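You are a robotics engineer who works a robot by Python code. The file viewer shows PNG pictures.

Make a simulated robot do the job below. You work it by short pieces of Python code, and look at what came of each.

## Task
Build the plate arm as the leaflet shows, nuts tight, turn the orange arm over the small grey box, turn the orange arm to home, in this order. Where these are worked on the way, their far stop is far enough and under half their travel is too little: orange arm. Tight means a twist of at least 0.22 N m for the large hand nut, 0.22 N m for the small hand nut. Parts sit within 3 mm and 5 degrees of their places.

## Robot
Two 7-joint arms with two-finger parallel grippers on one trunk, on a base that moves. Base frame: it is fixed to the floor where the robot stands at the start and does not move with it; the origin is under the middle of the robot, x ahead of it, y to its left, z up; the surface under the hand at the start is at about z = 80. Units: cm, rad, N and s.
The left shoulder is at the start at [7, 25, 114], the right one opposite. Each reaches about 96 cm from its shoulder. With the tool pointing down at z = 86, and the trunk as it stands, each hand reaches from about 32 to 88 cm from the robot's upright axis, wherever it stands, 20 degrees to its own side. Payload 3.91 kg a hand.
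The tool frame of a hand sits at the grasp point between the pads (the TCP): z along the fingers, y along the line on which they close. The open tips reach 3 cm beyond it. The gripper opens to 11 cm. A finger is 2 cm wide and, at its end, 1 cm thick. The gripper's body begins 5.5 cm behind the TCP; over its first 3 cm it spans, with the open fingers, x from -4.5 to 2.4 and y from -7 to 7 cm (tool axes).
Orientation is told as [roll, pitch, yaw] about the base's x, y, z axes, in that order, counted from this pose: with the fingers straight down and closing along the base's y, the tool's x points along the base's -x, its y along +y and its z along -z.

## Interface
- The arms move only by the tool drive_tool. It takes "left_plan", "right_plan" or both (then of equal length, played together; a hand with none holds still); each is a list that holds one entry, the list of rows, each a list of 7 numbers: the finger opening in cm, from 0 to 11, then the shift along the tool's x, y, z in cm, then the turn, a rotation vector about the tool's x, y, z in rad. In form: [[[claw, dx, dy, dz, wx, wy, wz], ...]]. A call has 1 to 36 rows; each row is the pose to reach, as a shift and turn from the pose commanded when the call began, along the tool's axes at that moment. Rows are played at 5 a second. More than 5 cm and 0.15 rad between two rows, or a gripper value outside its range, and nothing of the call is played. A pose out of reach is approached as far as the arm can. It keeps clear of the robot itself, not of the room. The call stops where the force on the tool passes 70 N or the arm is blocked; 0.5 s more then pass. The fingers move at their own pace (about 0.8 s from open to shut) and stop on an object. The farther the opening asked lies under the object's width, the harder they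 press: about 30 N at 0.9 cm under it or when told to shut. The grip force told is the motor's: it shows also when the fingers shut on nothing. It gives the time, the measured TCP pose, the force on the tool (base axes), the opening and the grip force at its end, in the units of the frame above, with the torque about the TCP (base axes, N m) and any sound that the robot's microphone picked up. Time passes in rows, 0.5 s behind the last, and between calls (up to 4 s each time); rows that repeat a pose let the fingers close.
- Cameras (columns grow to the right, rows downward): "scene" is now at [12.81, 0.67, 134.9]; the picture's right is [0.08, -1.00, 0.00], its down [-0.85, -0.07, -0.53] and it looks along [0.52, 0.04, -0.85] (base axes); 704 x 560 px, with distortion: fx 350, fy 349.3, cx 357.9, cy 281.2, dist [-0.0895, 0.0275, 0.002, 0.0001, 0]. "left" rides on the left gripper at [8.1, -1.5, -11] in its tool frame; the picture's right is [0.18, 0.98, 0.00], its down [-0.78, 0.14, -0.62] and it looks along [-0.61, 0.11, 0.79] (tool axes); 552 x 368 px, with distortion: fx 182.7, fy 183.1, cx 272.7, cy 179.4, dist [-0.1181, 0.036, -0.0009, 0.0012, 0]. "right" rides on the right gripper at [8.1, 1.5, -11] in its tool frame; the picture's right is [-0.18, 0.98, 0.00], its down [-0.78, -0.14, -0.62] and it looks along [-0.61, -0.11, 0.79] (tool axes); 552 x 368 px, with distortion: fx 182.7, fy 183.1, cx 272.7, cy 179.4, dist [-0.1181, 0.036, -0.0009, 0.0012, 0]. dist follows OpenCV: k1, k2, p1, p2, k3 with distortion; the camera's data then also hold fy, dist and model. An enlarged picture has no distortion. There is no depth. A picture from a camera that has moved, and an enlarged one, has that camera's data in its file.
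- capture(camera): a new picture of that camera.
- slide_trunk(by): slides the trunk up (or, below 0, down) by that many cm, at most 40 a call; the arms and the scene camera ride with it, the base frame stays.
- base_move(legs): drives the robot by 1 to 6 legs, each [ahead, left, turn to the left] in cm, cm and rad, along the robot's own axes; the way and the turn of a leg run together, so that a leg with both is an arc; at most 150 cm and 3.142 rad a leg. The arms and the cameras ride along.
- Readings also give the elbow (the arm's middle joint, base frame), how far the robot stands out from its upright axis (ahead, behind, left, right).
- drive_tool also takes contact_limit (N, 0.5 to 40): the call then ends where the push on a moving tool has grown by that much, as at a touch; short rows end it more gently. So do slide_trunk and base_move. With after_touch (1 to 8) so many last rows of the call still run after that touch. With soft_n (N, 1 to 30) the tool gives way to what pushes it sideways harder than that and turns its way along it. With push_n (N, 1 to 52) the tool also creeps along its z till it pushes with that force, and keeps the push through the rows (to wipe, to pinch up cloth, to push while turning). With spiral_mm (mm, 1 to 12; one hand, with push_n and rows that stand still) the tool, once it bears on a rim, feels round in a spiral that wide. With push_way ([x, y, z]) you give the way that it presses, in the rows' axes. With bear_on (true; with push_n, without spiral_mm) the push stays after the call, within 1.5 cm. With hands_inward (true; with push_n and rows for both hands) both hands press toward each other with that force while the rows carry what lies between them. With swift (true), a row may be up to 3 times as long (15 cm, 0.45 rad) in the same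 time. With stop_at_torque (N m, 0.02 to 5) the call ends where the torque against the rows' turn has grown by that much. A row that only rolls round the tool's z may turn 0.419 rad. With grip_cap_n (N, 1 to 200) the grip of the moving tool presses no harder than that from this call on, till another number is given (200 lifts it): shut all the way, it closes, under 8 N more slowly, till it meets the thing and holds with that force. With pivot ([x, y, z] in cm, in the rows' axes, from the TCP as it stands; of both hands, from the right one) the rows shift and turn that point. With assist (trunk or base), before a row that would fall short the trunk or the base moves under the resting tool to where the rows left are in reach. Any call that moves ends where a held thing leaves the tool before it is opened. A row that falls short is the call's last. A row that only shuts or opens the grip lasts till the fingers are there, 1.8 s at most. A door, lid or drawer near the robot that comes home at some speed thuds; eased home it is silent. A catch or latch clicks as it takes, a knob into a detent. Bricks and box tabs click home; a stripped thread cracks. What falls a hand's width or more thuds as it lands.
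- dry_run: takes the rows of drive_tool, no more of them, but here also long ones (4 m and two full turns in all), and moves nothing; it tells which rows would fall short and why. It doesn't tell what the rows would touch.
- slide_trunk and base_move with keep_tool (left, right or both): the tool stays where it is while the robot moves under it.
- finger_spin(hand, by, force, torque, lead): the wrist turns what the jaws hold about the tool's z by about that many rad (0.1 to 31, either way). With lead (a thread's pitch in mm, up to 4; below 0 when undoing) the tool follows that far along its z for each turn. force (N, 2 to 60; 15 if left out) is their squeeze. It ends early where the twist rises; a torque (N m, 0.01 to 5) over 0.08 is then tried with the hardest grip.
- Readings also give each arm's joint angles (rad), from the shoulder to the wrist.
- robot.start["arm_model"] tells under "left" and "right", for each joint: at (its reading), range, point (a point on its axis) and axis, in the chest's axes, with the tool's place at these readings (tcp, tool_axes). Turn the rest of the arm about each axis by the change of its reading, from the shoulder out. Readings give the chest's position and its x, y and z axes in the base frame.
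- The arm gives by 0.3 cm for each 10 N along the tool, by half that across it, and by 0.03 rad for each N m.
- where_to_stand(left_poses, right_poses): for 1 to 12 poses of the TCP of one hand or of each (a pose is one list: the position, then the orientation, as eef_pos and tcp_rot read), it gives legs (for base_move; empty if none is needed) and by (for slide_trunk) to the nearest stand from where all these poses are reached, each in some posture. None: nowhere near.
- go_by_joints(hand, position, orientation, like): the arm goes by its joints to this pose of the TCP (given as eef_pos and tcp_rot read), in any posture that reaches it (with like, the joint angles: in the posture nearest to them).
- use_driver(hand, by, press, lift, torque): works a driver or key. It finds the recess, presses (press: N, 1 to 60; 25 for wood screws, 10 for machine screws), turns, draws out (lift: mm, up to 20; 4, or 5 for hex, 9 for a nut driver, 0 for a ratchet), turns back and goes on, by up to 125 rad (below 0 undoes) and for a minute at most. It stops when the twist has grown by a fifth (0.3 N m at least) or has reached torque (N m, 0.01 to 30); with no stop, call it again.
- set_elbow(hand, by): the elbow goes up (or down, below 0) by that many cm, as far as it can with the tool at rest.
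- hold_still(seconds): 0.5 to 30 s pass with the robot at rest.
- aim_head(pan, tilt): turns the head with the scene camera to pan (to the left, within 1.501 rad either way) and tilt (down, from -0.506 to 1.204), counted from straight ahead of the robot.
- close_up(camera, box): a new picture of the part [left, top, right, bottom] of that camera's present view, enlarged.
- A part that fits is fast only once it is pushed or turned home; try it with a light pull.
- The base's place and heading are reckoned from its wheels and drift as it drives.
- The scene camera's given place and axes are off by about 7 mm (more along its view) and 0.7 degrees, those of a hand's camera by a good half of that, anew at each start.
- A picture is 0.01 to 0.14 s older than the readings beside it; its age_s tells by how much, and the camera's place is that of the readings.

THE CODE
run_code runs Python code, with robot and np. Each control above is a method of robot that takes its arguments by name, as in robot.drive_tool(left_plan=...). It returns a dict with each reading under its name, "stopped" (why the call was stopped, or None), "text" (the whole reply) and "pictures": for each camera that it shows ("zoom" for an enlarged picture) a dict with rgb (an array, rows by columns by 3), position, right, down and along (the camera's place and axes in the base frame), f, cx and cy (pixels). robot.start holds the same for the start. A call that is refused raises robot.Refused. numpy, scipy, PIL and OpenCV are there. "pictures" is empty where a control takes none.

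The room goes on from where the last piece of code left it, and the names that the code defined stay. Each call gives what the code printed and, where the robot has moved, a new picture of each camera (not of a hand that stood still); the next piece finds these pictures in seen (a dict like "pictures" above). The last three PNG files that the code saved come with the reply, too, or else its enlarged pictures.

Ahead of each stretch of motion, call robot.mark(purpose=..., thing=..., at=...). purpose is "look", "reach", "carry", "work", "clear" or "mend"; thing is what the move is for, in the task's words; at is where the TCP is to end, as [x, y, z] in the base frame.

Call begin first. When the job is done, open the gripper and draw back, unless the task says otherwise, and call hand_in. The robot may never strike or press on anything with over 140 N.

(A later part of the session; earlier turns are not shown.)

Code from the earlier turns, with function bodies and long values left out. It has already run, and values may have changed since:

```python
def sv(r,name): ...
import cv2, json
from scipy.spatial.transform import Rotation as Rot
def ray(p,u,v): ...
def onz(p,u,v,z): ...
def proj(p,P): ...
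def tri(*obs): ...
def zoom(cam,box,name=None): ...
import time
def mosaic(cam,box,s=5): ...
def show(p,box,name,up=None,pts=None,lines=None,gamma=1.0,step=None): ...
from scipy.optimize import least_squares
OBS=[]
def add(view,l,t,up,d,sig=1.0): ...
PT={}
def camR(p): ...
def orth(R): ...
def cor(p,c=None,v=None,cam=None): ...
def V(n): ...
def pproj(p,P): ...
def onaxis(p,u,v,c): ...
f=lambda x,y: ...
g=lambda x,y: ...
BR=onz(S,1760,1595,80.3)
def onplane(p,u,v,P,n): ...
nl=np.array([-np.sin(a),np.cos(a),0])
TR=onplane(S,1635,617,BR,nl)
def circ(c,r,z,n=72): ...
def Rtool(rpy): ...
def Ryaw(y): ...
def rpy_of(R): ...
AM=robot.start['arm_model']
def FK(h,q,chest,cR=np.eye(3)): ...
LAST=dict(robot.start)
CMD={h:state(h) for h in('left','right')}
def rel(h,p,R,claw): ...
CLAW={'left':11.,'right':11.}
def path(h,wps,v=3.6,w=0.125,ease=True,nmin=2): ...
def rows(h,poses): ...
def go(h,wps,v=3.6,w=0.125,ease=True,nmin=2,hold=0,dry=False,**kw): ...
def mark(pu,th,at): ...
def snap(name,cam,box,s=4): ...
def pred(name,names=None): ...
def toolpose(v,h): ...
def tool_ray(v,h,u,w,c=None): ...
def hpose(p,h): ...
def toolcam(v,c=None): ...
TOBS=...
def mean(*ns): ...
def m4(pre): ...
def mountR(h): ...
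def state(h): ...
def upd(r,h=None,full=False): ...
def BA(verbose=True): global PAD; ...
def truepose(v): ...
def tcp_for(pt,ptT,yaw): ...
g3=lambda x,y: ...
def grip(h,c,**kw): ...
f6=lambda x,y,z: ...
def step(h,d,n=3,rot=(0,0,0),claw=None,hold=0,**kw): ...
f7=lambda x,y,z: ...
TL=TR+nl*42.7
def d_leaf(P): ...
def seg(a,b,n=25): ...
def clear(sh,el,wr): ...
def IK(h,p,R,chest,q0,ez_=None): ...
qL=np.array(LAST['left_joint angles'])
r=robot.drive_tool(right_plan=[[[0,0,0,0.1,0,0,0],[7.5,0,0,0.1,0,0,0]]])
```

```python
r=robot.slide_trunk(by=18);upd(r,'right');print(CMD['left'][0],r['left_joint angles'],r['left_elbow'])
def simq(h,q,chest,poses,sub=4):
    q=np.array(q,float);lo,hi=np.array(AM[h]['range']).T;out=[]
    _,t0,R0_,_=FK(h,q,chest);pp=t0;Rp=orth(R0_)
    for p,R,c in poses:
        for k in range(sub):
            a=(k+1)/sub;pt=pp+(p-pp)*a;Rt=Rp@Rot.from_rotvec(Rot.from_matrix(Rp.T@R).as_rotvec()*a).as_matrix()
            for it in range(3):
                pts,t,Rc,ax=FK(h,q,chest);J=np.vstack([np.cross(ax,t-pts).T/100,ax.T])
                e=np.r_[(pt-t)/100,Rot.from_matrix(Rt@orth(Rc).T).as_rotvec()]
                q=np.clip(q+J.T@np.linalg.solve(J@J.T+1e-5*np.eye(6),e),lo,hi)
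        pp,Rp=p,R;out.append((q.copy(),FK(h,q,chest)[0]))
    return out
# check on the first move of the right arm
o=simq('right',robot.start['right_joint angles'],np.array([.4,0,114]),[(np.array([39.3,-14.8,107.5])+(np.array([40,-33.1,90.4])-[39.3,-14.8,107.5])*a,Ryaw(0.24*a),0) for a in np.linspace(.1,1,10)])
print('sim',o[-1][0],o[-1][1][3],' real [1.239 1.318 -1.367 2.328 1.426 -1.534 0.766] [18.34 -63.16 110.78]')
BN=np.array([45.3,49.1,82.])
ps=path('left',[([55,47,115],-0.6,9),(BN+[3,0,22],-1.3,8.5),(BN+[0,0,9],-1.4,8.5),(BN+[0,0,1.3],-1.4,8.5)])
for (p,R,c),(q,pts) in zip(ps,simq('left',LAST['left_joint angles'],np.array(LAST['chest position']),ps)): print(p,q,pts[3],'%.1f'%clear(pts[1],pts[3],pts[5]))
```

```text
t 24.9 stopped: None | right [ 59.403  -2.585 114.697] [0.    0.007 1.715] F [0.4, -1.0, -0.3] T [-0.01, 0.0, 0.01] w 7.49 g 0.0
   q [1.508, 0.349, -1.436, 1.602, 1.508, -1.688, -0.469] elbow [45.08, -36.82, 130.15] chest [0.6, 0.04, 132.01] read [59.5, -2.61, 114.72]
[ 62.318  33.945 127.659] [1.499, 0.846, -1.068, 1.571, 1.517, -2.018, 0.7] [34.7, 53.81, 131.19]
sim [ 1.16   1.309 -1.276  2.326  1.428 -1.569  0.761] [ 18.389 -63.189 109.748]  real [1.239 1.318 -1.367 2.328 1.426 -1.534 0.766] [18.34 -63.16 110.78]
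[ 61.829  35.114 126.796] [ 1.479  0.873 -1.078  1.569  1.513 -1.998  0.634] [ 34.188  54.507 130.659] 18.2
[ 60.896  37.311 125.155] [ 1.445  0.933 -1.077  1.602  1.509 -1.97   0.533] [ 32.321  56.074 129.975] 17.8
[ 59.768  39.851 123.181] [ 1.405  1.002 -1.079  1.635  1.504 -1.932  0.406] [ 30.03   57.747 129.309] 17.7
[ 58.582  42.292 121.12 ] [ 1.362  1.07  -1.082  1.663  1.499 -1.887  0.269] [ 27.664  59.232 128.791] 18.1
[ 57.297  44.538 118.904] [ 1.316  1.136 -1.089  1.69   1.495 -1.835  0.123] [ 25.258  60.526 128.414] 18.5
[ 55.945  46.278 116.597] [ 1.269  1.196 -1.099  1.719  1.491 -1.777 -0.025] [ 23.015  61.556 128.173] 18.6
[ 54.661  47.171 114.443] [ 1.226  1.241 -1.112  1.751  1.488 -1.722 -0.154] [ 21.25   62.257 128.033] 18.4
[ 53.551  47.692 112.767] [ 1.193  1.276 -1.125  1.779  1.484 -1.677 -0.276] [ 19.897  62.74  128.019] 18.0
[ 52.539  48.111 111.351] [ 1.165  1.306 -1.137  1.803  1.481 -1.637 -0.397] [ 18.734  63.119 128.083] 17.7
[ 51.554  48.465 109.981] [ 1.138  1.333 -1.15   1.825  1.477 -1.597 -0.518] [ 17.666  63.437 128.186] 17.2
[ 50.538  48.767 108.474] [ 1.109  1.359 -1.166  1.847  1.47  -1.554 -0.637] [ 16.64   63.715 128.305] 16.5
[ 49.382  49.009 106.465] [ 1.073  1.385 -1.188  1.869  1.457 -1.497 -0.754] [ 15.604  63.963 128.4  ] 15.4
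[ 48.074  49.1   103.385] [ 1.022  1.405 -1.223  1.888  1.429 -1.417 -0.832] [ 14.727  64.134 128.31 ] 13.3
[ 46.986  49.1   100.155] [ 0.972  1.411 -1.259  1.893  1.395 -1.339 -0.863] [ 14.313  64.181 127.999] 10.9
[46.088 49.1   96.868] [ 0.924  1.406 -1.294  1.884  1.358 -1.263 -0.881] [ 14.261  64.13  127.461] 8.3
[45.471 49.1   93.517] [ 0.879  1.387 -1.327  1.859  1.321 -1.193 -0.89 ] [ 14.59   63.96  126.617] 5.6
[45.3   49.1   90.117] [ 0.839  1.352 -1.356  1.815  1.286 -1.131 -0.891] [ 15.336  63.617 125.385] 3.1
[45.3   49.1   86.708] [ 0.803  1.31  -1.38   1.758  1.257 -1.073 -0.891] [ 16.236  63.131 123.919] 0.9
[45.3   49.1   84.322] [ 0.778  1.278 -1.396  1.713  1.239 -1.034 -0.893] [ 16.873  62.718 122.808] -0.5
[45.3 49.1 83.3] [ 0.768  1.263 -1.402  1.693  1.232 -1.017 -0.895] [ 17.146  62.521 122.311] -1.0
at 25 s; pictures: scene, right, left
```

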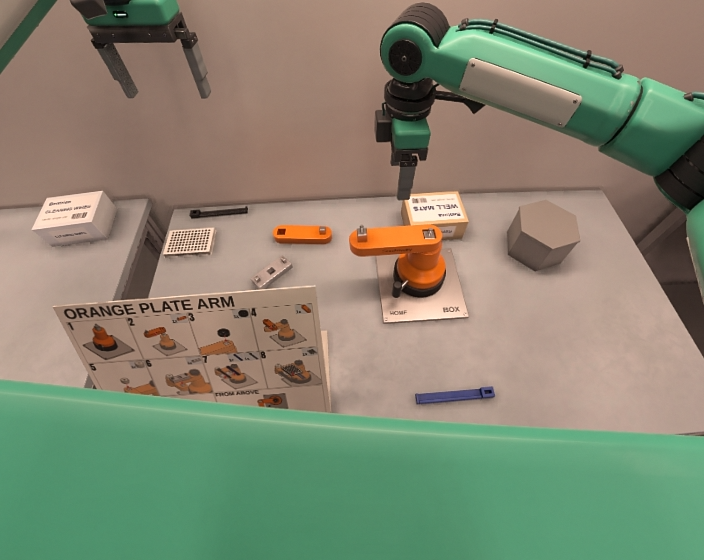

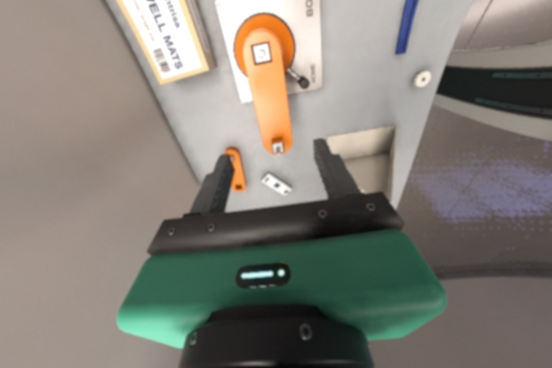

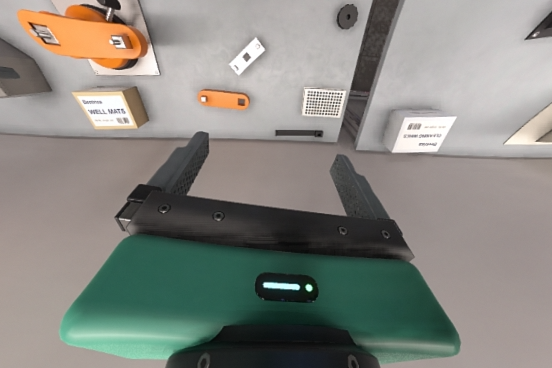

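```python
def automatch(new,names,refs=None,half=0.55,srch=14,thr=0.75,sig=1.0,verbose=True):
    pn=V(new);img=cv2.cvtColor(pn['rgb'],cv2.COLOR_RGB2GRAY).astype(np.float32);out={}
    for n in names:
        P=PT[n];u0=pproj(pn,P)[0]
        if (P-pn['position'])@pn['along']<2: continue
        dist=np.linalg.norm(P-pn['position']);hs=int(max(9,half*pn['f']/dist))
        x0,y0=int(round(u0[0])),int(round(u0[1]));R_=hs+srch
        if x0-R_<0 or y0-R_<0 or x0+R_>=img.shape[1] or y0+R_>=img.shape[0]: continue
        cand=[o for o in OBS if o[1]==n and o[0]!=new and (refs is None or o[0] in refs)]
        if not cand: continue
        dn=(P-pn['position'])/dist
        o=max(cand,key=lambda o:dn@((P-V(o[0])['position'])/np.linalg.norm(P-V(o[0])['position'])));pr_=V(o[0])
        Q=P+np.array([[1,1,0],[1,-1,0],[-1,-1,0],[-1,1,0]])*0.7
        a=pproj(pn,Q)-u0+hs;b=pproj(pr_,Q)-pproj(pr_,P)[0]+o[2:4]
        H=cv2.getPerspectiveTransform(a.astype(np.float32),b.astype(np.float32))
        T=cv2.warpPerspective(cv2.cvtColor(pr_['rgb'],cv2.COLOR_RGB2GRAY).astype(np.float32),H,(2*hs+1,2*hs+1),flags=cv2.INTER_LINEAR|cv2.WARP_INVERSE_MAP)
        c=cv2.matchTemplate(cv2.GaussianBlur(img[y0-R_:y0+R_+1,x0-R_:x0+R_+1],(0,0),0.8),cv2.GaussianBlur(T,(0,0),0.8),cv2.TM_CCOEFF_NORMED)
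        j,i=np.unravel_index(c.argmax(),c.shape)
        if c[j,i]<thr or not(0<i<2*srch and 0<j<2*srch): continue
        dx=.5*(c[j,i-1]-c[j,i+1])/(c[j,i-1]-2*c[j,i]+c[j,i+1]);dy=.5*(c[j-1,i]-c[j+1,i])/(c[j-1,i]-2*c[j,i]+c[j+1,i])
        out[n]=(x0+i-srch+dx,y0+j-srch+dy)
        if verbose: print(n,o[0],'%.2f'%c[j,i],np.round(np.array(out[n])-u0,1),end='; ')
    add(new,0,0,1,out,sig);print();return out
mL=snap('L1','left',[0,0,400,150],5);mS=snap('S10','scene',[30,180,590,420],5);mR=snap('R10','right',[200,0,450,210],5)
FIX=['sFL','sFR','sNL','sNR','wFL','wFR','wNL','wNR','WcFL','WcFR','WcNL','WcNR','ShFL','ShFR','ShNL','ShNR','Sp','Ph1','Ph2','Ph3','Ph4','Pc1','Pc2','Pc3','Pc4','KFL','KFR','KNL','KNR','Kh','BFL','BFR','BNL','BNR','BhFL','BhFR','BhNL','BhNR','wnut','hand']
show(mL,[0,0,mL['rgb'].shape[1],mL['rgb'].shape[0]],'a.png',up=0.65,pts=list(pred('L1',FIX).values()))
show(mS,[0,0,mS['rgb'].shape[1],mS['rgb'].shape[0]],'b.png',up=0.5,pts=list(pred('S10',FIX).values())+[pproj(V('S10'),TL)[0],pproj(V('S10'),TR)[0]])
show(mR,[0,0,mR['rgb'].shape[1],mR['rgb'].shape[0]],'c.png',up=0.8,pts=list(pred('R10',FIX).values()))
```

```text
Traceback (most recent call last):
  File "code40", line 27, in <module>
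    show(mL,[0,0,mL['rgb'].shape[1],mL['rgb'].shape[0]],'a.png',up=0.65,pts=list(pred('L1',FIX).values()))
                                                                                 ~~~~^^^^^^^^^^
  File "code18", line 6, in pred
    p=V(name);names=names or list(PT);uv=pproj(p,np.array([PT[n] for n in names]));return dict(zip(names,uv))
                                                           ~~^^^
KeyError: 'wnut'
at 25 s; pictures: 282_zoom.png, 283_zoom.png, 284_zoom.png
```

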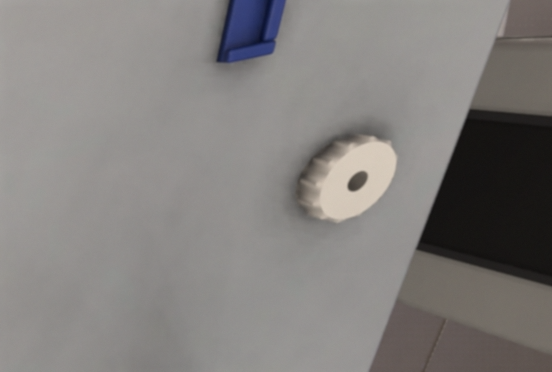

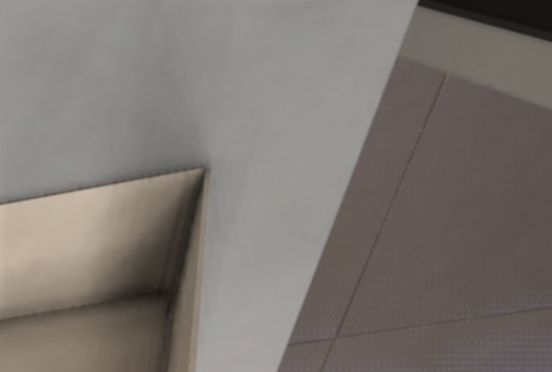

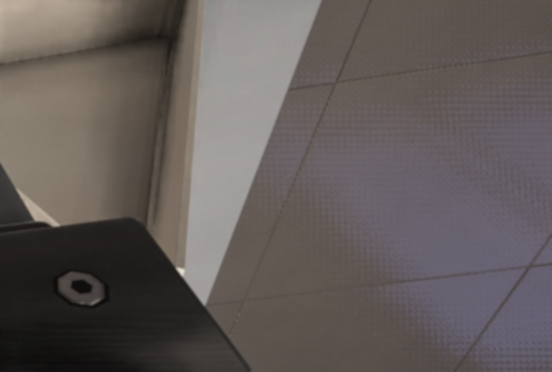

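```python
SD=BA(False)
for v in('L1','S10','R10'): automatch(v,FIX)
t=time.time();SD=BA();print(time.time()-t)
show(mL,[0,0,mL['rgb'].shape[1],mL['rgb'].shape[0]],'a.png',up=0.65,pts=list(pred('L1',FIX).values()))
show(mS,[0,0,mS['rgb'].shape[1],mS['rgb'].shape[0]],'b.png',up=0.5,pts=list(pred('S10',FIX).values())+[pproj(V('S10'),TL)[0],pproj(V('S10'),TR)[0]])
show(mR,[0,0,mR['rgb'].shape[1],mR['rgb'].shape[0]],'c.png',up=0.8,pts=list(pred('R10',FIX).values()))
print(PT['wnut'])
```

```text
sFL L0 0.78 [ 2.4 -3.5]; sFR L0 0.85 [ 2.8 -4.6]; wFL L0 0.98 [ 2.3 -0.9]; wFR L0 0.97 [ 2.1 -1.2]; wNL L0 1.00 [-12.8  -1.9]; wNR L0 0.99 [ 2.8 -1.4]; WcFL L0 0.99 [ 2.4 -0.8]; WcFR L0 0.96 [ 2.6 -1. ]; WcNL L0 0.94 [ 3.  -0.8]; WcNR L0 0.88 [ 3.7 -0.4]; ShFL L0 0.99 [ 2.7 -1.5]; ShFR L0 0.99 [ 1.9 -1.4]; ShNL L0 0.98 [ 3.8 -3.1]; ShNR L0 1.00 [ 2.7 -3.2]; Ph1 L0 1.00 [ 4.1 -2.9]; Ph2 L0 1.00 [ 3.2 -2.8]; Ph3 L0 0.99 [ 3.8 -2.5]; Ph4 L0 0.99 [ 3.7 -2.5]; Pc1 L0 0.99 [ 3.9 -2.5]; Pc2 L0 0.98 [ 3.7 -3.1]; Pc3 L0 0.97 [ 3.8 -2.5]; Pc4 L0 0.99 [ 3.6 -2.1]; KFL S0 0.88 [ 2.  -0.7]; KFR L0 0.91 [ 2.1 -0.1]; KNL S0 0.98 [2.2 0.7]; KNR L0 0.90 [1.6 1.1]; 
sNL S0 0.92 [ 0.1 -0.2]; sNR R0 0.89 [-0.4  0.9]; wFL S0 0.98 [-0.5  0. ]; wFR S0 0.99 [-0.5  0.1]; wNL S0 0.98 [-0.5  0.1]; wNR S0 1.00 [-0.5  0.3]; WcFL S0 0.85 [-0.  1.]; WcFR S0 0.99 [0.1 0.3]; WcNL S0 0.78 [0.2 0.3]; WcNR S0 0.99 [-0.3  0.4]; ShFL S0 1.00 [-0.3 -0.1]; ShFR S0 0.99 [ 0.3 -0.5]; ShNL S0 1.00 [-0.   0.7]; ShNR S0 0.99 [-0.8  1.1]; Sp S0 0.99 [ 0.3 -1.2]; Ph1 R0 0.97 [-0.1 -0.2]; Ph2 R0 0.95 [-1.3  1.1]; Ph3 R0 0.94 [-1.7 -0.3]; Ph4 R0 0.92 [-1.6 -0.3]; Pc2 R0 0.80 [-2.9 -1. ]; KFL S0 0.94 [-0.8  0.2]; KFR S0 0.94 [-0.  -0.1]; KNL S0 1.00 [-0.8  0.3]; KNR S0 0.95 [-1.5 -2.6]; Kh S0 0.98 [-0.9  0.2]; BFL S0 0.99 [ 0.5 -0.2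]; BFR S0 0.99 [1.2 0.2]; BNL S0 0.91 [ 0.1 -1.7]; BNR S0 0.99 [-0.3  0.8]; BhFL S0 0.99 [0.6 0.1]; BhFR S0 0.99 [0.6 0.2]; BhNL S0 0.99 [0.5 0. ]; BhNR S0 1.00 [0.6 0.6]; hand S0 0.93 [ 0.2 -0.3]; 
sNL R6b 0.98 [-0.   2.3]; ShFL R0 0.99 [ 0.9 -1.3]; ShFR R0 0.99 [ 0.9 -0. ]; ShNL R0 0.99 [ 0.4 -1. ]; ShNR R0 0.99 [0.7 0.6]; Sp S10 0.78 [-5.1 -0.4]; Ph1 R0 0.99 [ 0.1 -0.9]; Ph2 R0 0.98 [ 0.4 -0.3]; Ph3 R0 0.91 [-1.   0.6]; Ph4 R0 0.93 [-1.8  0.4]; Pc1 R0 0.84 [-1.5  1.3]; Pc2 R0 0.87 [-2.2  1.6]; wnut R6b 0.99 [-2.5  3.4]; hand R6b 0.86 [-2.7 10. ]; 
scene [-0.018 -0.013  0.123] [0.297 0.058 0.242] sd [0.129 0.131 0.15 ] [0.109 0.101 0.098]
left [-0.005  0.108  0.29 ] [-0.172 -0.102 -0.151] sd [0.048 0.071 0.122] [0.184 0.145 0.125]
right [-0.062 -0.031 -0.549] [-0.16   0.461 -0.008] sd [0.048 0.062 0.129] [0.135 0.148 0.101]
pad [0.962 2.98  0.041] max res 2.2198239592389655
L0 rms 0.48 worst Sp [0.349 2.004] [ 0.025 -0.07   0.14 ] [-0.034 -0.099 -0.177]
L1 rms 2.19 worst wNL [15.466  1.087] [-0.016  0.032  0.023] [-0.044  0.017 -0.124]
R0 rms 0.68 worst LhNR [-2.581  0.571] [ 0.099 -0.004 -0.08 ] [-0.071  0.111  0.074]
R1 rms 0.87 worst Ph2 [-0.16  -2.915] [-0.048 -0.032 -0.039] [0.186 0.26  0.161]
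R10 rms 1.40 worst hand [ 0.686 -5.074] [ 0.083 -0.107 -0.127] [-0.072 -0.005 -0.061]
R2 rms 0.82 worst LhFL [-0.652 -2.032] [0.027 0.046 0.055] [-0.056  0.03  -0.   ]
R6b rms 0.70 worst sNL [ 0.201 -1.264] [-0.036  0.069 -0.017] [-0.097  0.156 -0.151]
S0 rms 0.39 worst LhNL [0.478 1.546] [ 0.    -0.006 -0.01 ] [ 0.005  0.006 -0.006]
S10 rms 0.56 worst KNR [0.735 2.171] [-0.     0.005  0.011] [ 0.    -0.005  0.01 ]
6.713566303253174
[24.17  -4.685 81.645]
at 25 s; pictures: a.png, b.png, c.png
```

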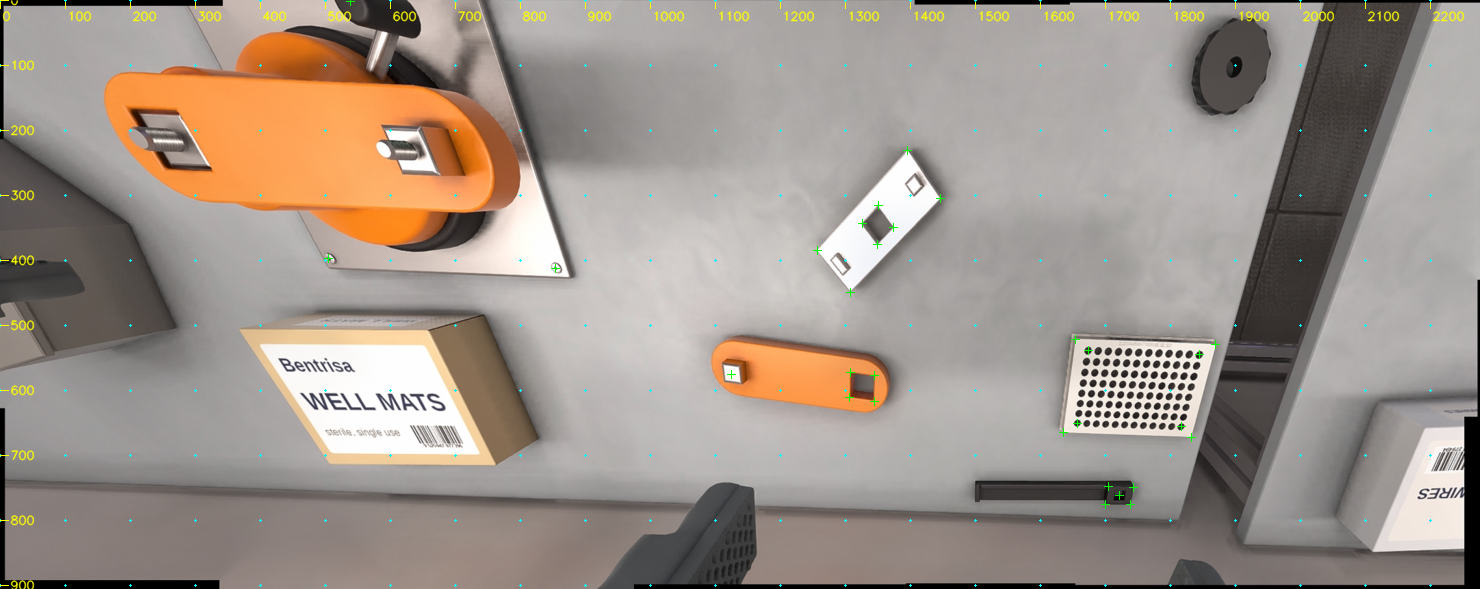

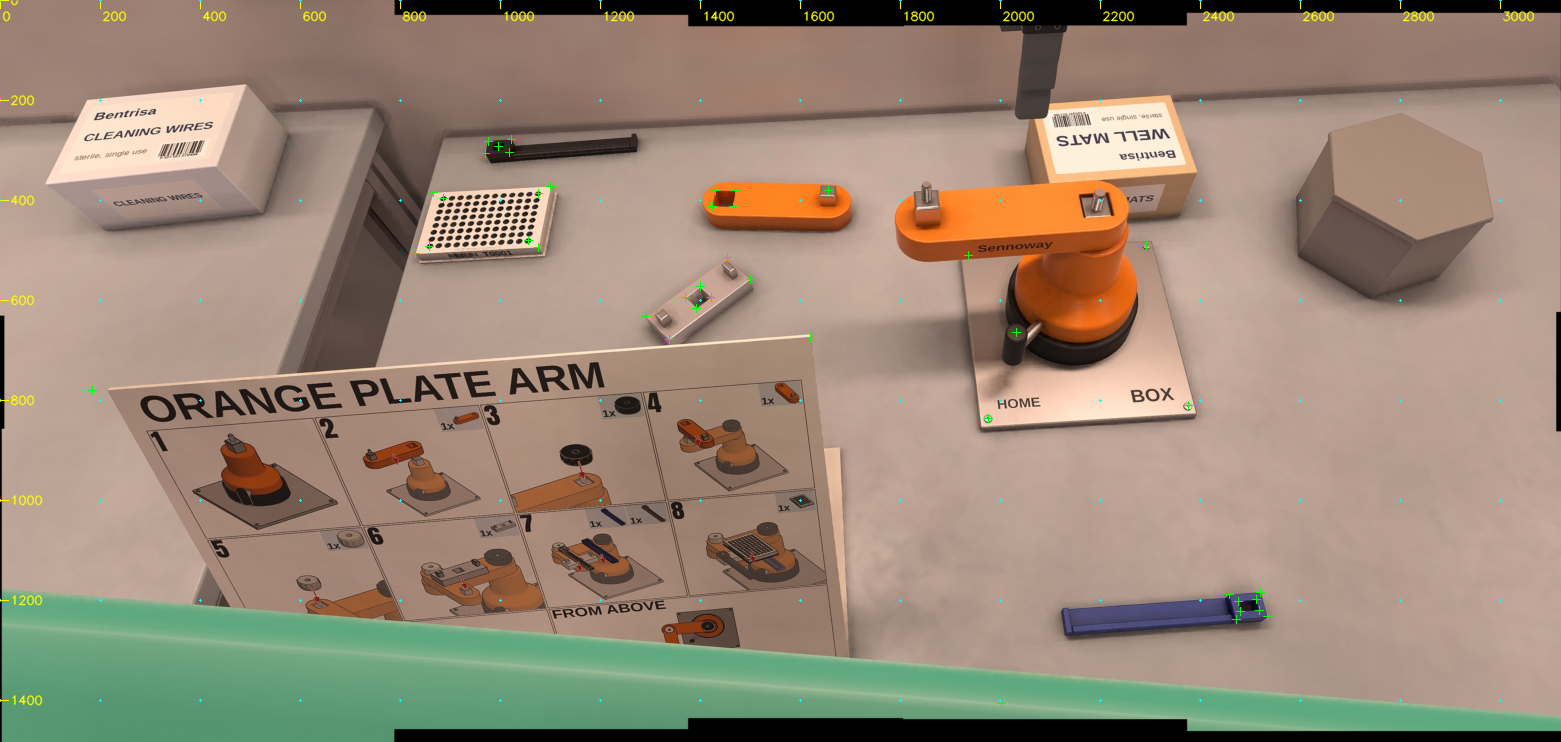

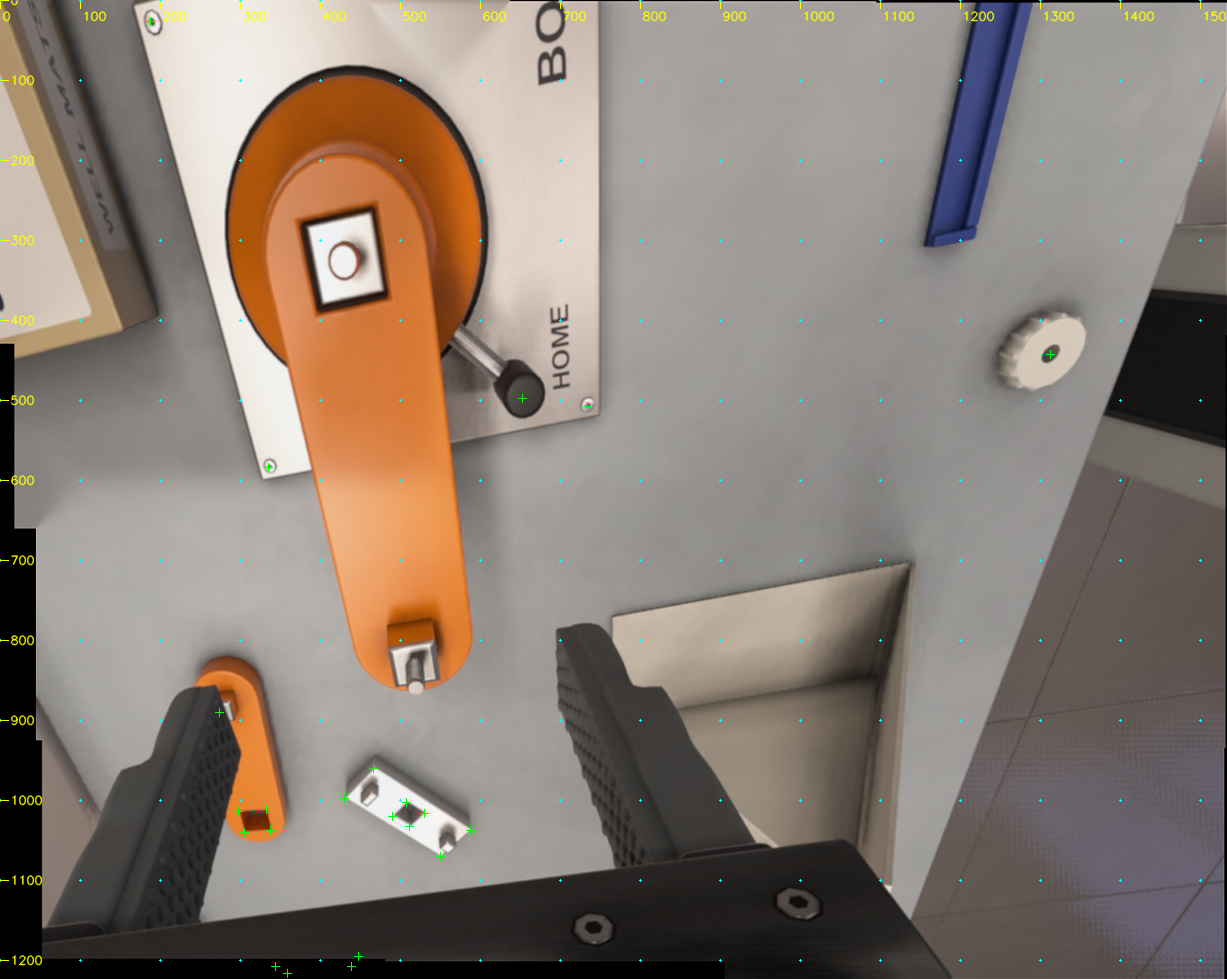

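```python
def drop(v,*ns): OBS[:]=[o for o in OBS if not(o[0]==v and o[1] in ns)]
drop('L1','wNL');drop('R10','hand','Sp');drop('S10','KNR','Pc2');drop('R0','LhNR')
add('R10',0,0,0.8,dict(stud=(343,261),sFR=(152,22),sFL=(269,466)),1.2)
add('L1',0,0,1,dict(bnut=(1899,103)),1.5);add('L0',0,0,1,dict(bnut=(1686,12)),5)
show(mL,[1800,0,2000,200],'a.png',up=4,gamma=0.6)
show(mL,[150,130,760,320],'b.png',up=2.2)
show(mS,[1780,340,2280,540],'c.png',up=2.6)
SD=BA(False);print(PT['bnut'],PT['stud'],SD['stud'],PT['wnut'])
WN=PT['wnut'].copy()
for y in(1.57,1.2,2.0): go('right',[([40,-12,110],y,7),(WN+[1,-2,14],y,7),(WN+[0,0,1.6],y,7)],dry=True)
```

```text
[45.234 49.31  81.736] [ 60.583 -10.275  98.354] [0.073 0.063 0.129] [24.146 -4.724 81.711]
18 every row is in reach
18 every row is in reach
18 every row is in reach
at 25 s; pictures: scene, a.png, b.png, c.png
```

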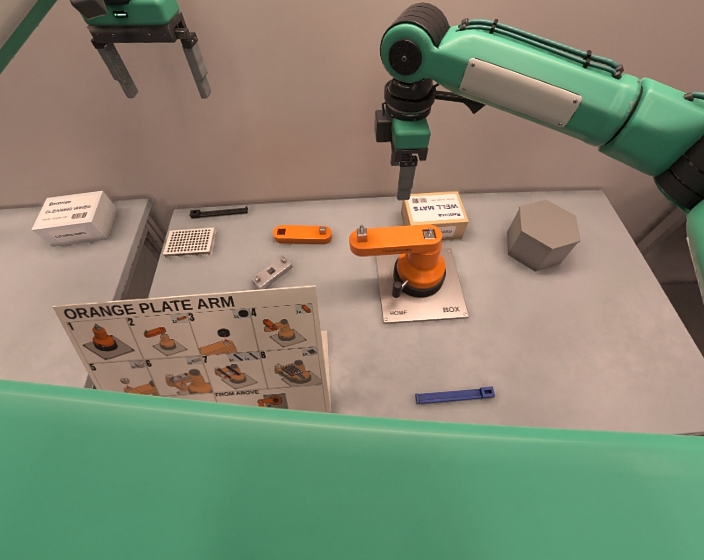

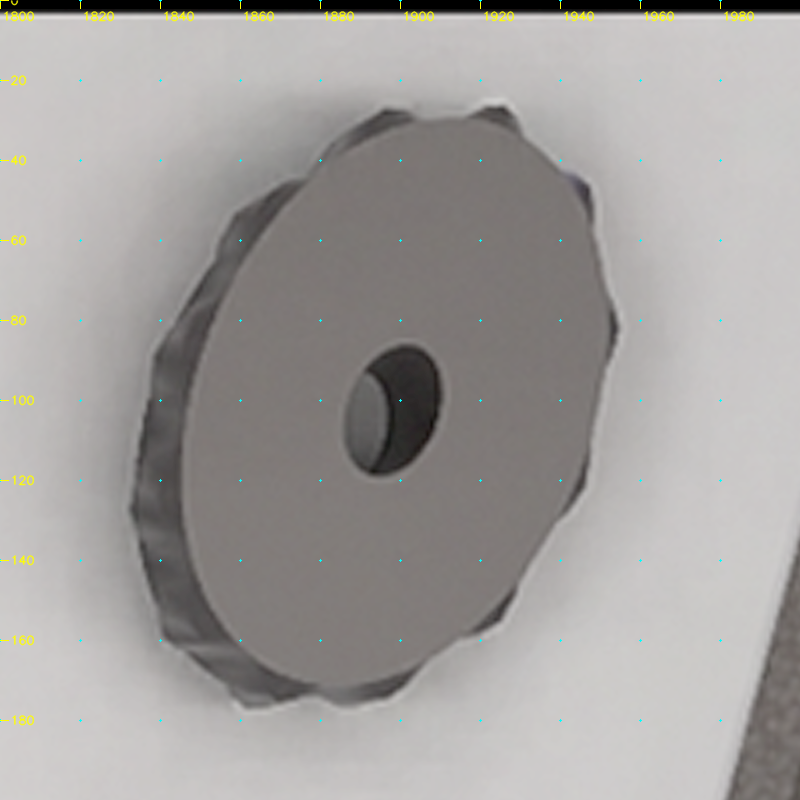

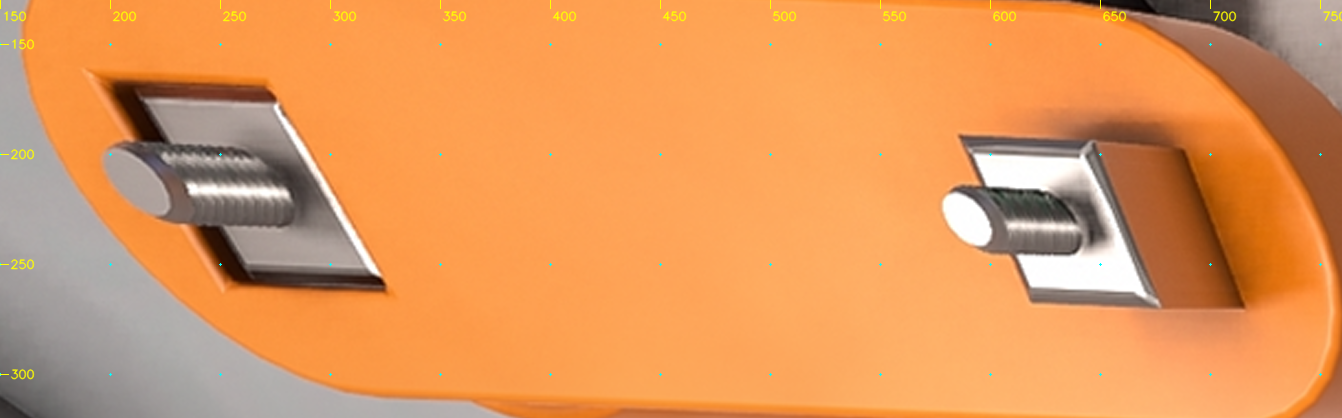

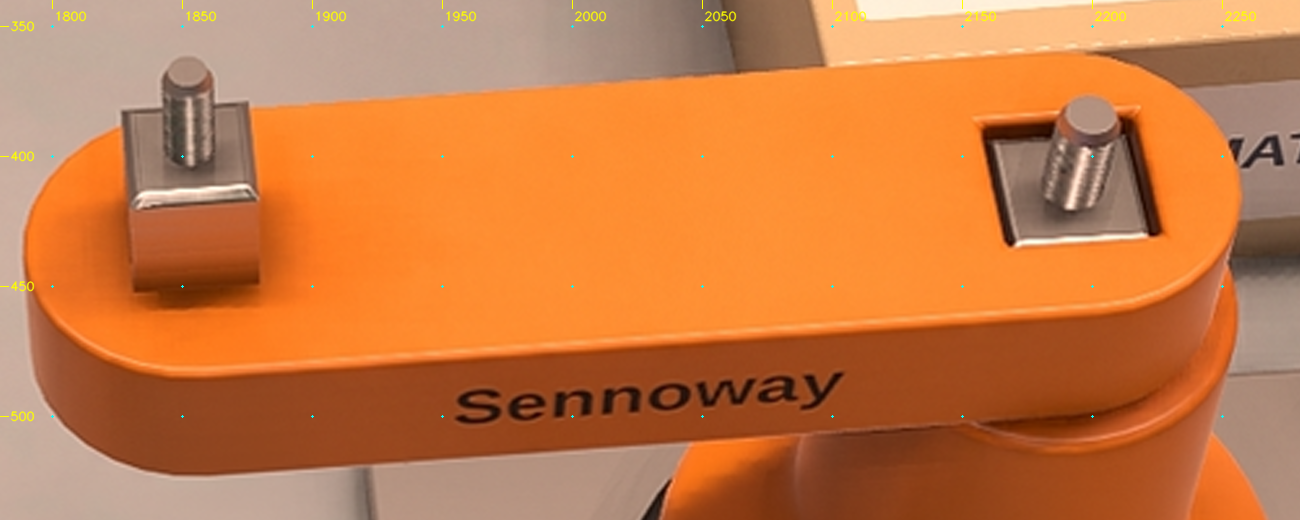

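```python
add('L1',150,130,2.2,dict(stud=(137,178),stud2=(967,219)),1.2);add('S10',1780,340,2.6,dict(stud=(1089,114),stud2=(188,72)),0.8);add('R10',0,0,0.8,dict(stud2=(416,688)),1.2)
SD=BA(False);print(PT['stud'],PT['stud2'])
L1=V('L1');BN=PT['bnut'].copy()
print('nut r',[round(np.linalg.norm(onz(L1,1800+x/4,y/4,BN[2])-BN),2) for x,y in[(445,118),(181,470),(345,686),(618,325),(495,103),(346,430),(405,345)]])
def resample(ps,n,h):
    if len(ps)>=n: return ps
    return ps+[ps[-1]]*(n-len(ps))
def go2(wl,wr,v=3.6,w=0.125,dry=False,**kw):
    a=path('left',wl,v,w);b=path('right',wr,v,w);n=max(len(a),len(b))
    if len(a)<n: a=path('left',wl,v,w,nmin=n)
    if len(b)<n: b=path('right',wr,v,w,nmin=n)
    if dry: print(n,robot.dry_run(left_plan=rows('left',a),right_plan=rows('right',b))['text']);return a,b
    r=robot.drive_tool(left_plan=rows('left',a),right_plan=rows('right',b),**kw);CLAW['left']=a[-1][2];CLAW['right']=b[-1][2]
    upd(r,'left');upd(r,'right');return r
mark('reach','large hand nut',BN+[0,0,1.5])
r=go2([([55,47,115],-0.6,9),(BN+[3,0,22],-1.3,8.5),(BN+[0.6,0,12],-1.4,8.5)],[([40,-13,110],1.65,7),(WN+[3,-4,18],1.57,7)])
def lclear():
    pts=FK('left',LAST['left_joint angles'],np.array(LAST['chest position']))[0];return round(clear(pts[1],pts[3],pts[5]),1)
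print('clear',lclear())
```

```text
[ 60.594 -10.284  98.371] [ 58.553   3.675 100.464]
nut r [np.float64(2.29), np.float64(2.34), np.float64(2.3), np.float64(2.37), np.float64(2.44), np.float64(0.54), np.float64(0.53)]
t 29.5 stopped: None | left [45.73  49.229 93.996] [ 0.002  0.002 -1.394] F [-0.8, 0.0, -0.4] T [0.03, 0.02, -0.02] w 8.59 g 0.0
   q [0.988, 1.391, -1.438, 1.864, 1.33, -1.178, -0.88] elbow [14.6, 64.06, 127.79] chest [0.36, 0.26, 132.56] read [45.68, 49.11, 94.02]
    left joints allow a turn about the tool's z of: [2.094, -3.84] / right joints allow a turn about the tool's z of: [2.793, -4.014]
t 29.5 stopped: None | right [27.183 -8.5   99.801] [-0.007 -0.005  1.575] F [0.3, 0.0, 0.2] T [-0.02, 0.01, -0.01] w 6.94 g 0.1
   q [1.117, 0.541, -1.714, 2.48, 1.025, -1.648, 0.37] elbow [38.77, -43.91, 117.01] chest [0.36, 0.26, 132.56] read [27.3, -8.57, 99.54]
    left joints allow a turn about the tool's z of: [2.094, -3.84] / right joints allow a turn about the tool's z of: [2.793, -4.014]
clear 6.6
at 30 s; pictures: scene, right, left
```

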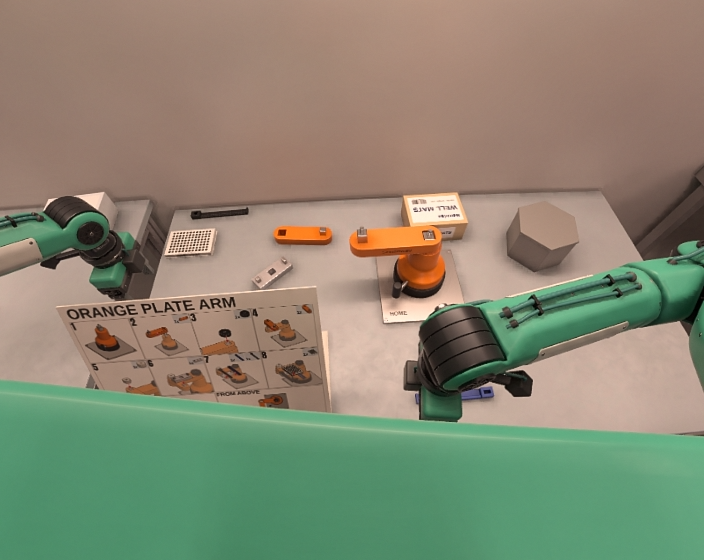

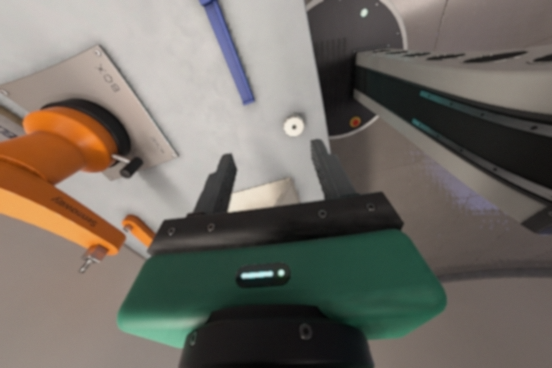

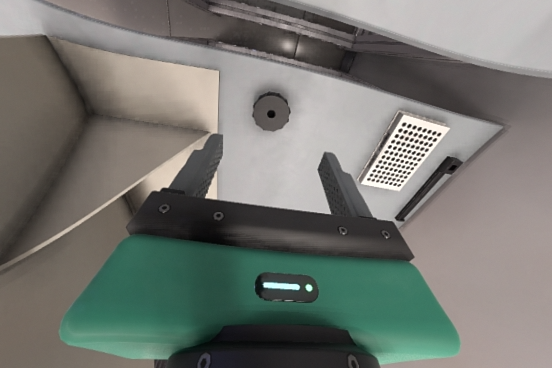

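```python
m=snap('L2','left',[170,60,480,230],4)
automatch('L2',FIX+['bnut'],srch=10)
show(m,[0,0,m['rgb'].shape[1],m['rgb'].shape[0]],'a.png',up=0.9,pts=list(pred('L2',FIX+['bnut']).values()),gamma=0.7)
def d_leaf(P):
    P=np.atleast_2d(P);u=nl;L=np.linalg.norm(TR-BR);v=(TR-BR)/L
    a=np.clip((P-BR)@u,0,41.9);b=np.clip((P-BR)@v,0,L)
    return np.linalg.norm(P-(BR+a[:,None]*u+b[:,None]*v),axis=1)
def clear(sh,el,wr): return min(d_leaf(seg(sh,el)).min()-6,(d_leaf(seg(el,wr))-np.linspace(5.5,4,25)).min())
ch=np.array(LAST['chest position']);q=np.array(LAST['left_joint angles']);p,R=CMD['left']
for de in(0,4,8,12):
    q1,pts,e=IK('left',p-[.45,0,0],R,ch,q,LAST['left_elbow'][2]+de)
    o=simq('left',q1,ch,[(p+(BN+[-.45,0,1.5]-p)*a,R,0) for a in np.linspace(.2,1,5)])
    print(de,e,q1,'->',o[-1][0],o[-1][1][3],round(clear(*o[-1][1][[1,3,5]]),1))
```

```text
wFR L0 0.99 [ 6.3 -2.5]; wNL S10 0.99 [ 8.5 -3.9]; wNR L1 0.99 [ 5.6 -2.7]; WcFL S10 0.99 [ 7.8 -2.6]; WcFR L0 0.99 [ 6.8 -2.5]; WcNL S10 0.97 [ 8.3 -3.5]; WcNR L1 0.89 [ 6.9 -3.4]; 
0 6.018429303458014e-07 [ 0.987  1.388 -1.45   1.86   1.328 -1.172 -0.879] -> [ 0.857  1.263 -1.53   1.69   1.241 -0.974 -0.869] [ 17.602  62.73  123.581] 0.0
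4 1.3417434061098195e-05 [ 1.589  1.36  -2.139  1.86   1.401 -1.047 -0.85 ] -> [ 1.387  1.208 -2.206  1.69   1.357 -0.787 -0.802] [ 22.132  62.044 128.68 ] 1.7
8 0.011181498157753317 [ 1.927  1.275 -2.566  1.86   1.476 -0.92  -0.829] -> [ 1.627  1.106 -2.561  1.69   1.451 -0.639 -0.764] [ 25.875  60.484 132.108] 3.0
12 0.19640590244239028 [ 1.927  1.268 -2.566  1.857  1.482 -0.925 -0.829] -> [ 1.627  1.106 -2.561  1.69   1.451 -0.639 -0.764] [ 25.875  60.484 132.108] 3.0
at 30 s; pictures: a.png
```

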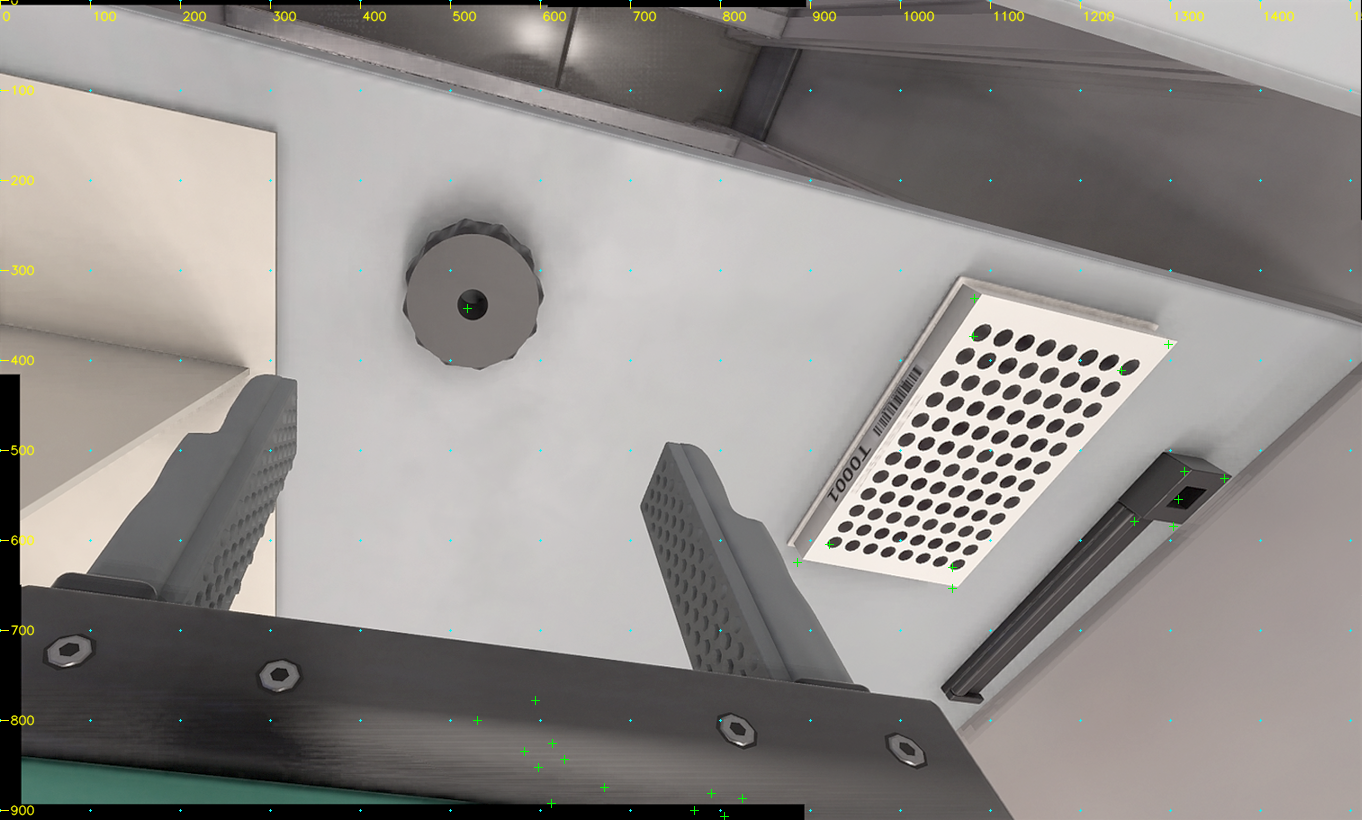

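```python
add('L2',0,0,0.9,dict(bnut=(472,304.5)),1.0)
TOBS+= [('L2',297/.9,380/.9,1,-4.28),('L2',297/.9,455/.9,-1,-4.28),('L2',667/.9,443/.9,1,4.28),('L2',640/.9,507/.9,-1,4.28)]
SD=BA();BN=PT['bnut'].copy();print(BN,SD['bnut'])
pt_,Rt_=truepose('L2');print('true',pt_,rpy_of(Rt_),'cam',CMD['left'][0])
r=robot.set_elbow(hand='left',by=7);upd(r,'left');print('clear',lclear())
```

```text
scene [ 0.027 -0.006  0.104] [0.299 0.044 0.299] sd [0.108 0.12  0.14 ] [0.098 0.085 0.081]
left [-0.018  0.072  0.266] [-0.249 -0.095 -0.121] sd [0.041 0.064 0.113] [0.152 0.13  0.104]
right [-0.091 -0.022 -0.591] [-0.144  0.542  0.036] sd [0.043 0.06  0.115] [0.12  0.129 0.095]
pad [0.968 2.98  0.055] max res 2.3458691042842474
L0 rms 0.43 worst ShNL [-1.497  0.419] [-0.006 -0.038  0.129] [ 0.    -0.121 -0.143]
L1 rms 0.46 worst KNR [ 0.622 -1.409] [-0.027 -0.012 -0.016] [-0.072 -0.029 -0.119]
L2 rms 0.34 worst WcNR [-0.717  0.541] [-0.074  0.042  0.004] [-0.102 -0.133  0.005]
R0 rms 0.62 worst LhNL [ 0.042 -2.185] [ 0.086 -0.031 -0.041] [-0.074  0.038  0.095]
R1 rms 0.85 worst Ph2 [-0.102 -2.619] [-0.002 -0.089 -0.057] [0.09  0.112 0.12 ]
R10 rms 0.76 worst Pc2 [ 1.992 -1.104] [-0.109  0.005 -0.095] [0.04  0.103 0.013]
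R2 rms 0.78 worst LhFL [-0.361 -2.074] [0.035 0.017 0.072] [-0.036  0.002 -0.001]
R6b rms 0.57 worst sNL [-0.512 -1.037] [-0.012  0.051 -0.025] [-0.089  0.109 -0.09 ]
S0 rms 0.40 worst LhNL [0.509 1.388] [ 0.001 -0.007 -0.006] [ 0.003  0.003 -0.007]
S10 rms 0.42 worst BNL [0.173 1.587] [-0.     0.007  0.007] [ 0.002 -0.003  0.013]
[45.291 49.32  81.67 ] [0.094 0.079 0.172]
true [45.65  49.14  94.033] [ 0.    -0.    -1.396] cam [45.73  49.229 93.996]
t 31.5 stopped: None | left [45.756 49.224 94.001] [ 0.002  0.001 -1.394] F [0.0, 0.3, -0.4] T [0.0, 0.02, 0.02] w 8.59 g 0.1
   q [1.901, 1.302, -2.503, 1.866, 1.463, -0.956, -0.836] elbow [18.73, 63.34, 134.61] chest [0.45, 0.15, 132.38] read [45.71, 49.11, 94.02]
clear 8.6
at 32 s; pictures: scene
```

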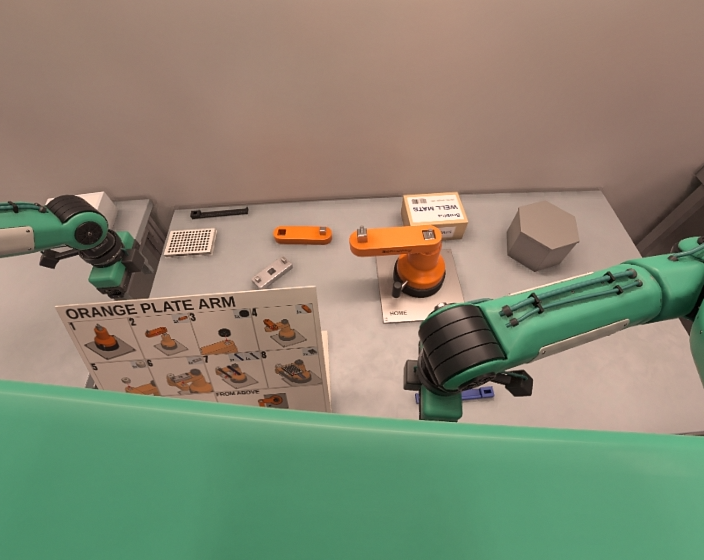

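```python
def go_from(h,p_true,R_true,wps,**kw):
    """plan from a pose found from pictures instead of the read one"""
    global state
    s0=state;state=lambda hh:(p_true,R_true) if hh==h else s0(hh)
    CMD[h]=(p_true,R_true)
    try: ps=path(h,wps,kw.pop('v',3.6),kw.pop('w',0.125),kw.pop('ease',True),kw.pop('nmin',2));ps+=[ps[-1]]*kw.pop('hold',0);rs=rows(h,ps)
    finally: state=s0
    r=robot.drive_tool(**{h+'_plan':rs},**kw);CLAW[h]=ps[-1][2];return upd(r,h)
r=go_from('left',pt_,Rt_,[([BN[0],BN[1],87.3],-1.4,7.2)],v=2.5);print('clear',lclear())
if lclear()>3.5:
    r=step('left',[0,0,4.0],n=4,claw=6.8);print('clear',lclear())
m=snap('L3','left',[190,80,360,230],5)
tc=toolcam('L3');zt=CMD['left'][0][2]-81.7
show(m,[0,0,m['rgb'].shape[1],m['rgb'].shape[0]],'a.png',up=1,gamma=0.6,lines=[pproj(tc,circ([0,0],r_,zt)) for r_ in(0.53,2.3)])
```

```text
t 33.0 stopped: None | left [45.236 49.442 87.307] [ 0.002 -0.002 -1.4  ] F [0.2, 1.1, -0.8] T [0.0, -0.03, 0.0] w 7.17 g 0.2
   q [1.592, 1.272, -2.311, 1.782, 1.395, -0.866, -0.829] elbow [20.19, 62.64, 130.52] chest [0.5, 0.29, 131.56] read [45.15, 49.39, 87.29]
    left joints allow a turn about the tool's z of: [2.094, -3.84]
clear 3.9
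t 34.2 stopped: None | left [45.382 49.493 83.25 ] [ 0.     0.003 -1.401] F [-0.5, -0.6, 0.1] T [-0.02, 0.02, -0.02] w 6.77 g 0.1
   q [1.389, 1.225, -2.176, 1.695, 1.361, -0.813, -0.826] elbow [21.61, 62.24, 127.97] chest [0.44, 0.13, 131.9] read [45.39, 49.48, 83.08]
    left joints allow a turn about the tool's z of: [2.094, -3.84]
clear 1.9
at 34 s; pictures: scene, left, a.png
```

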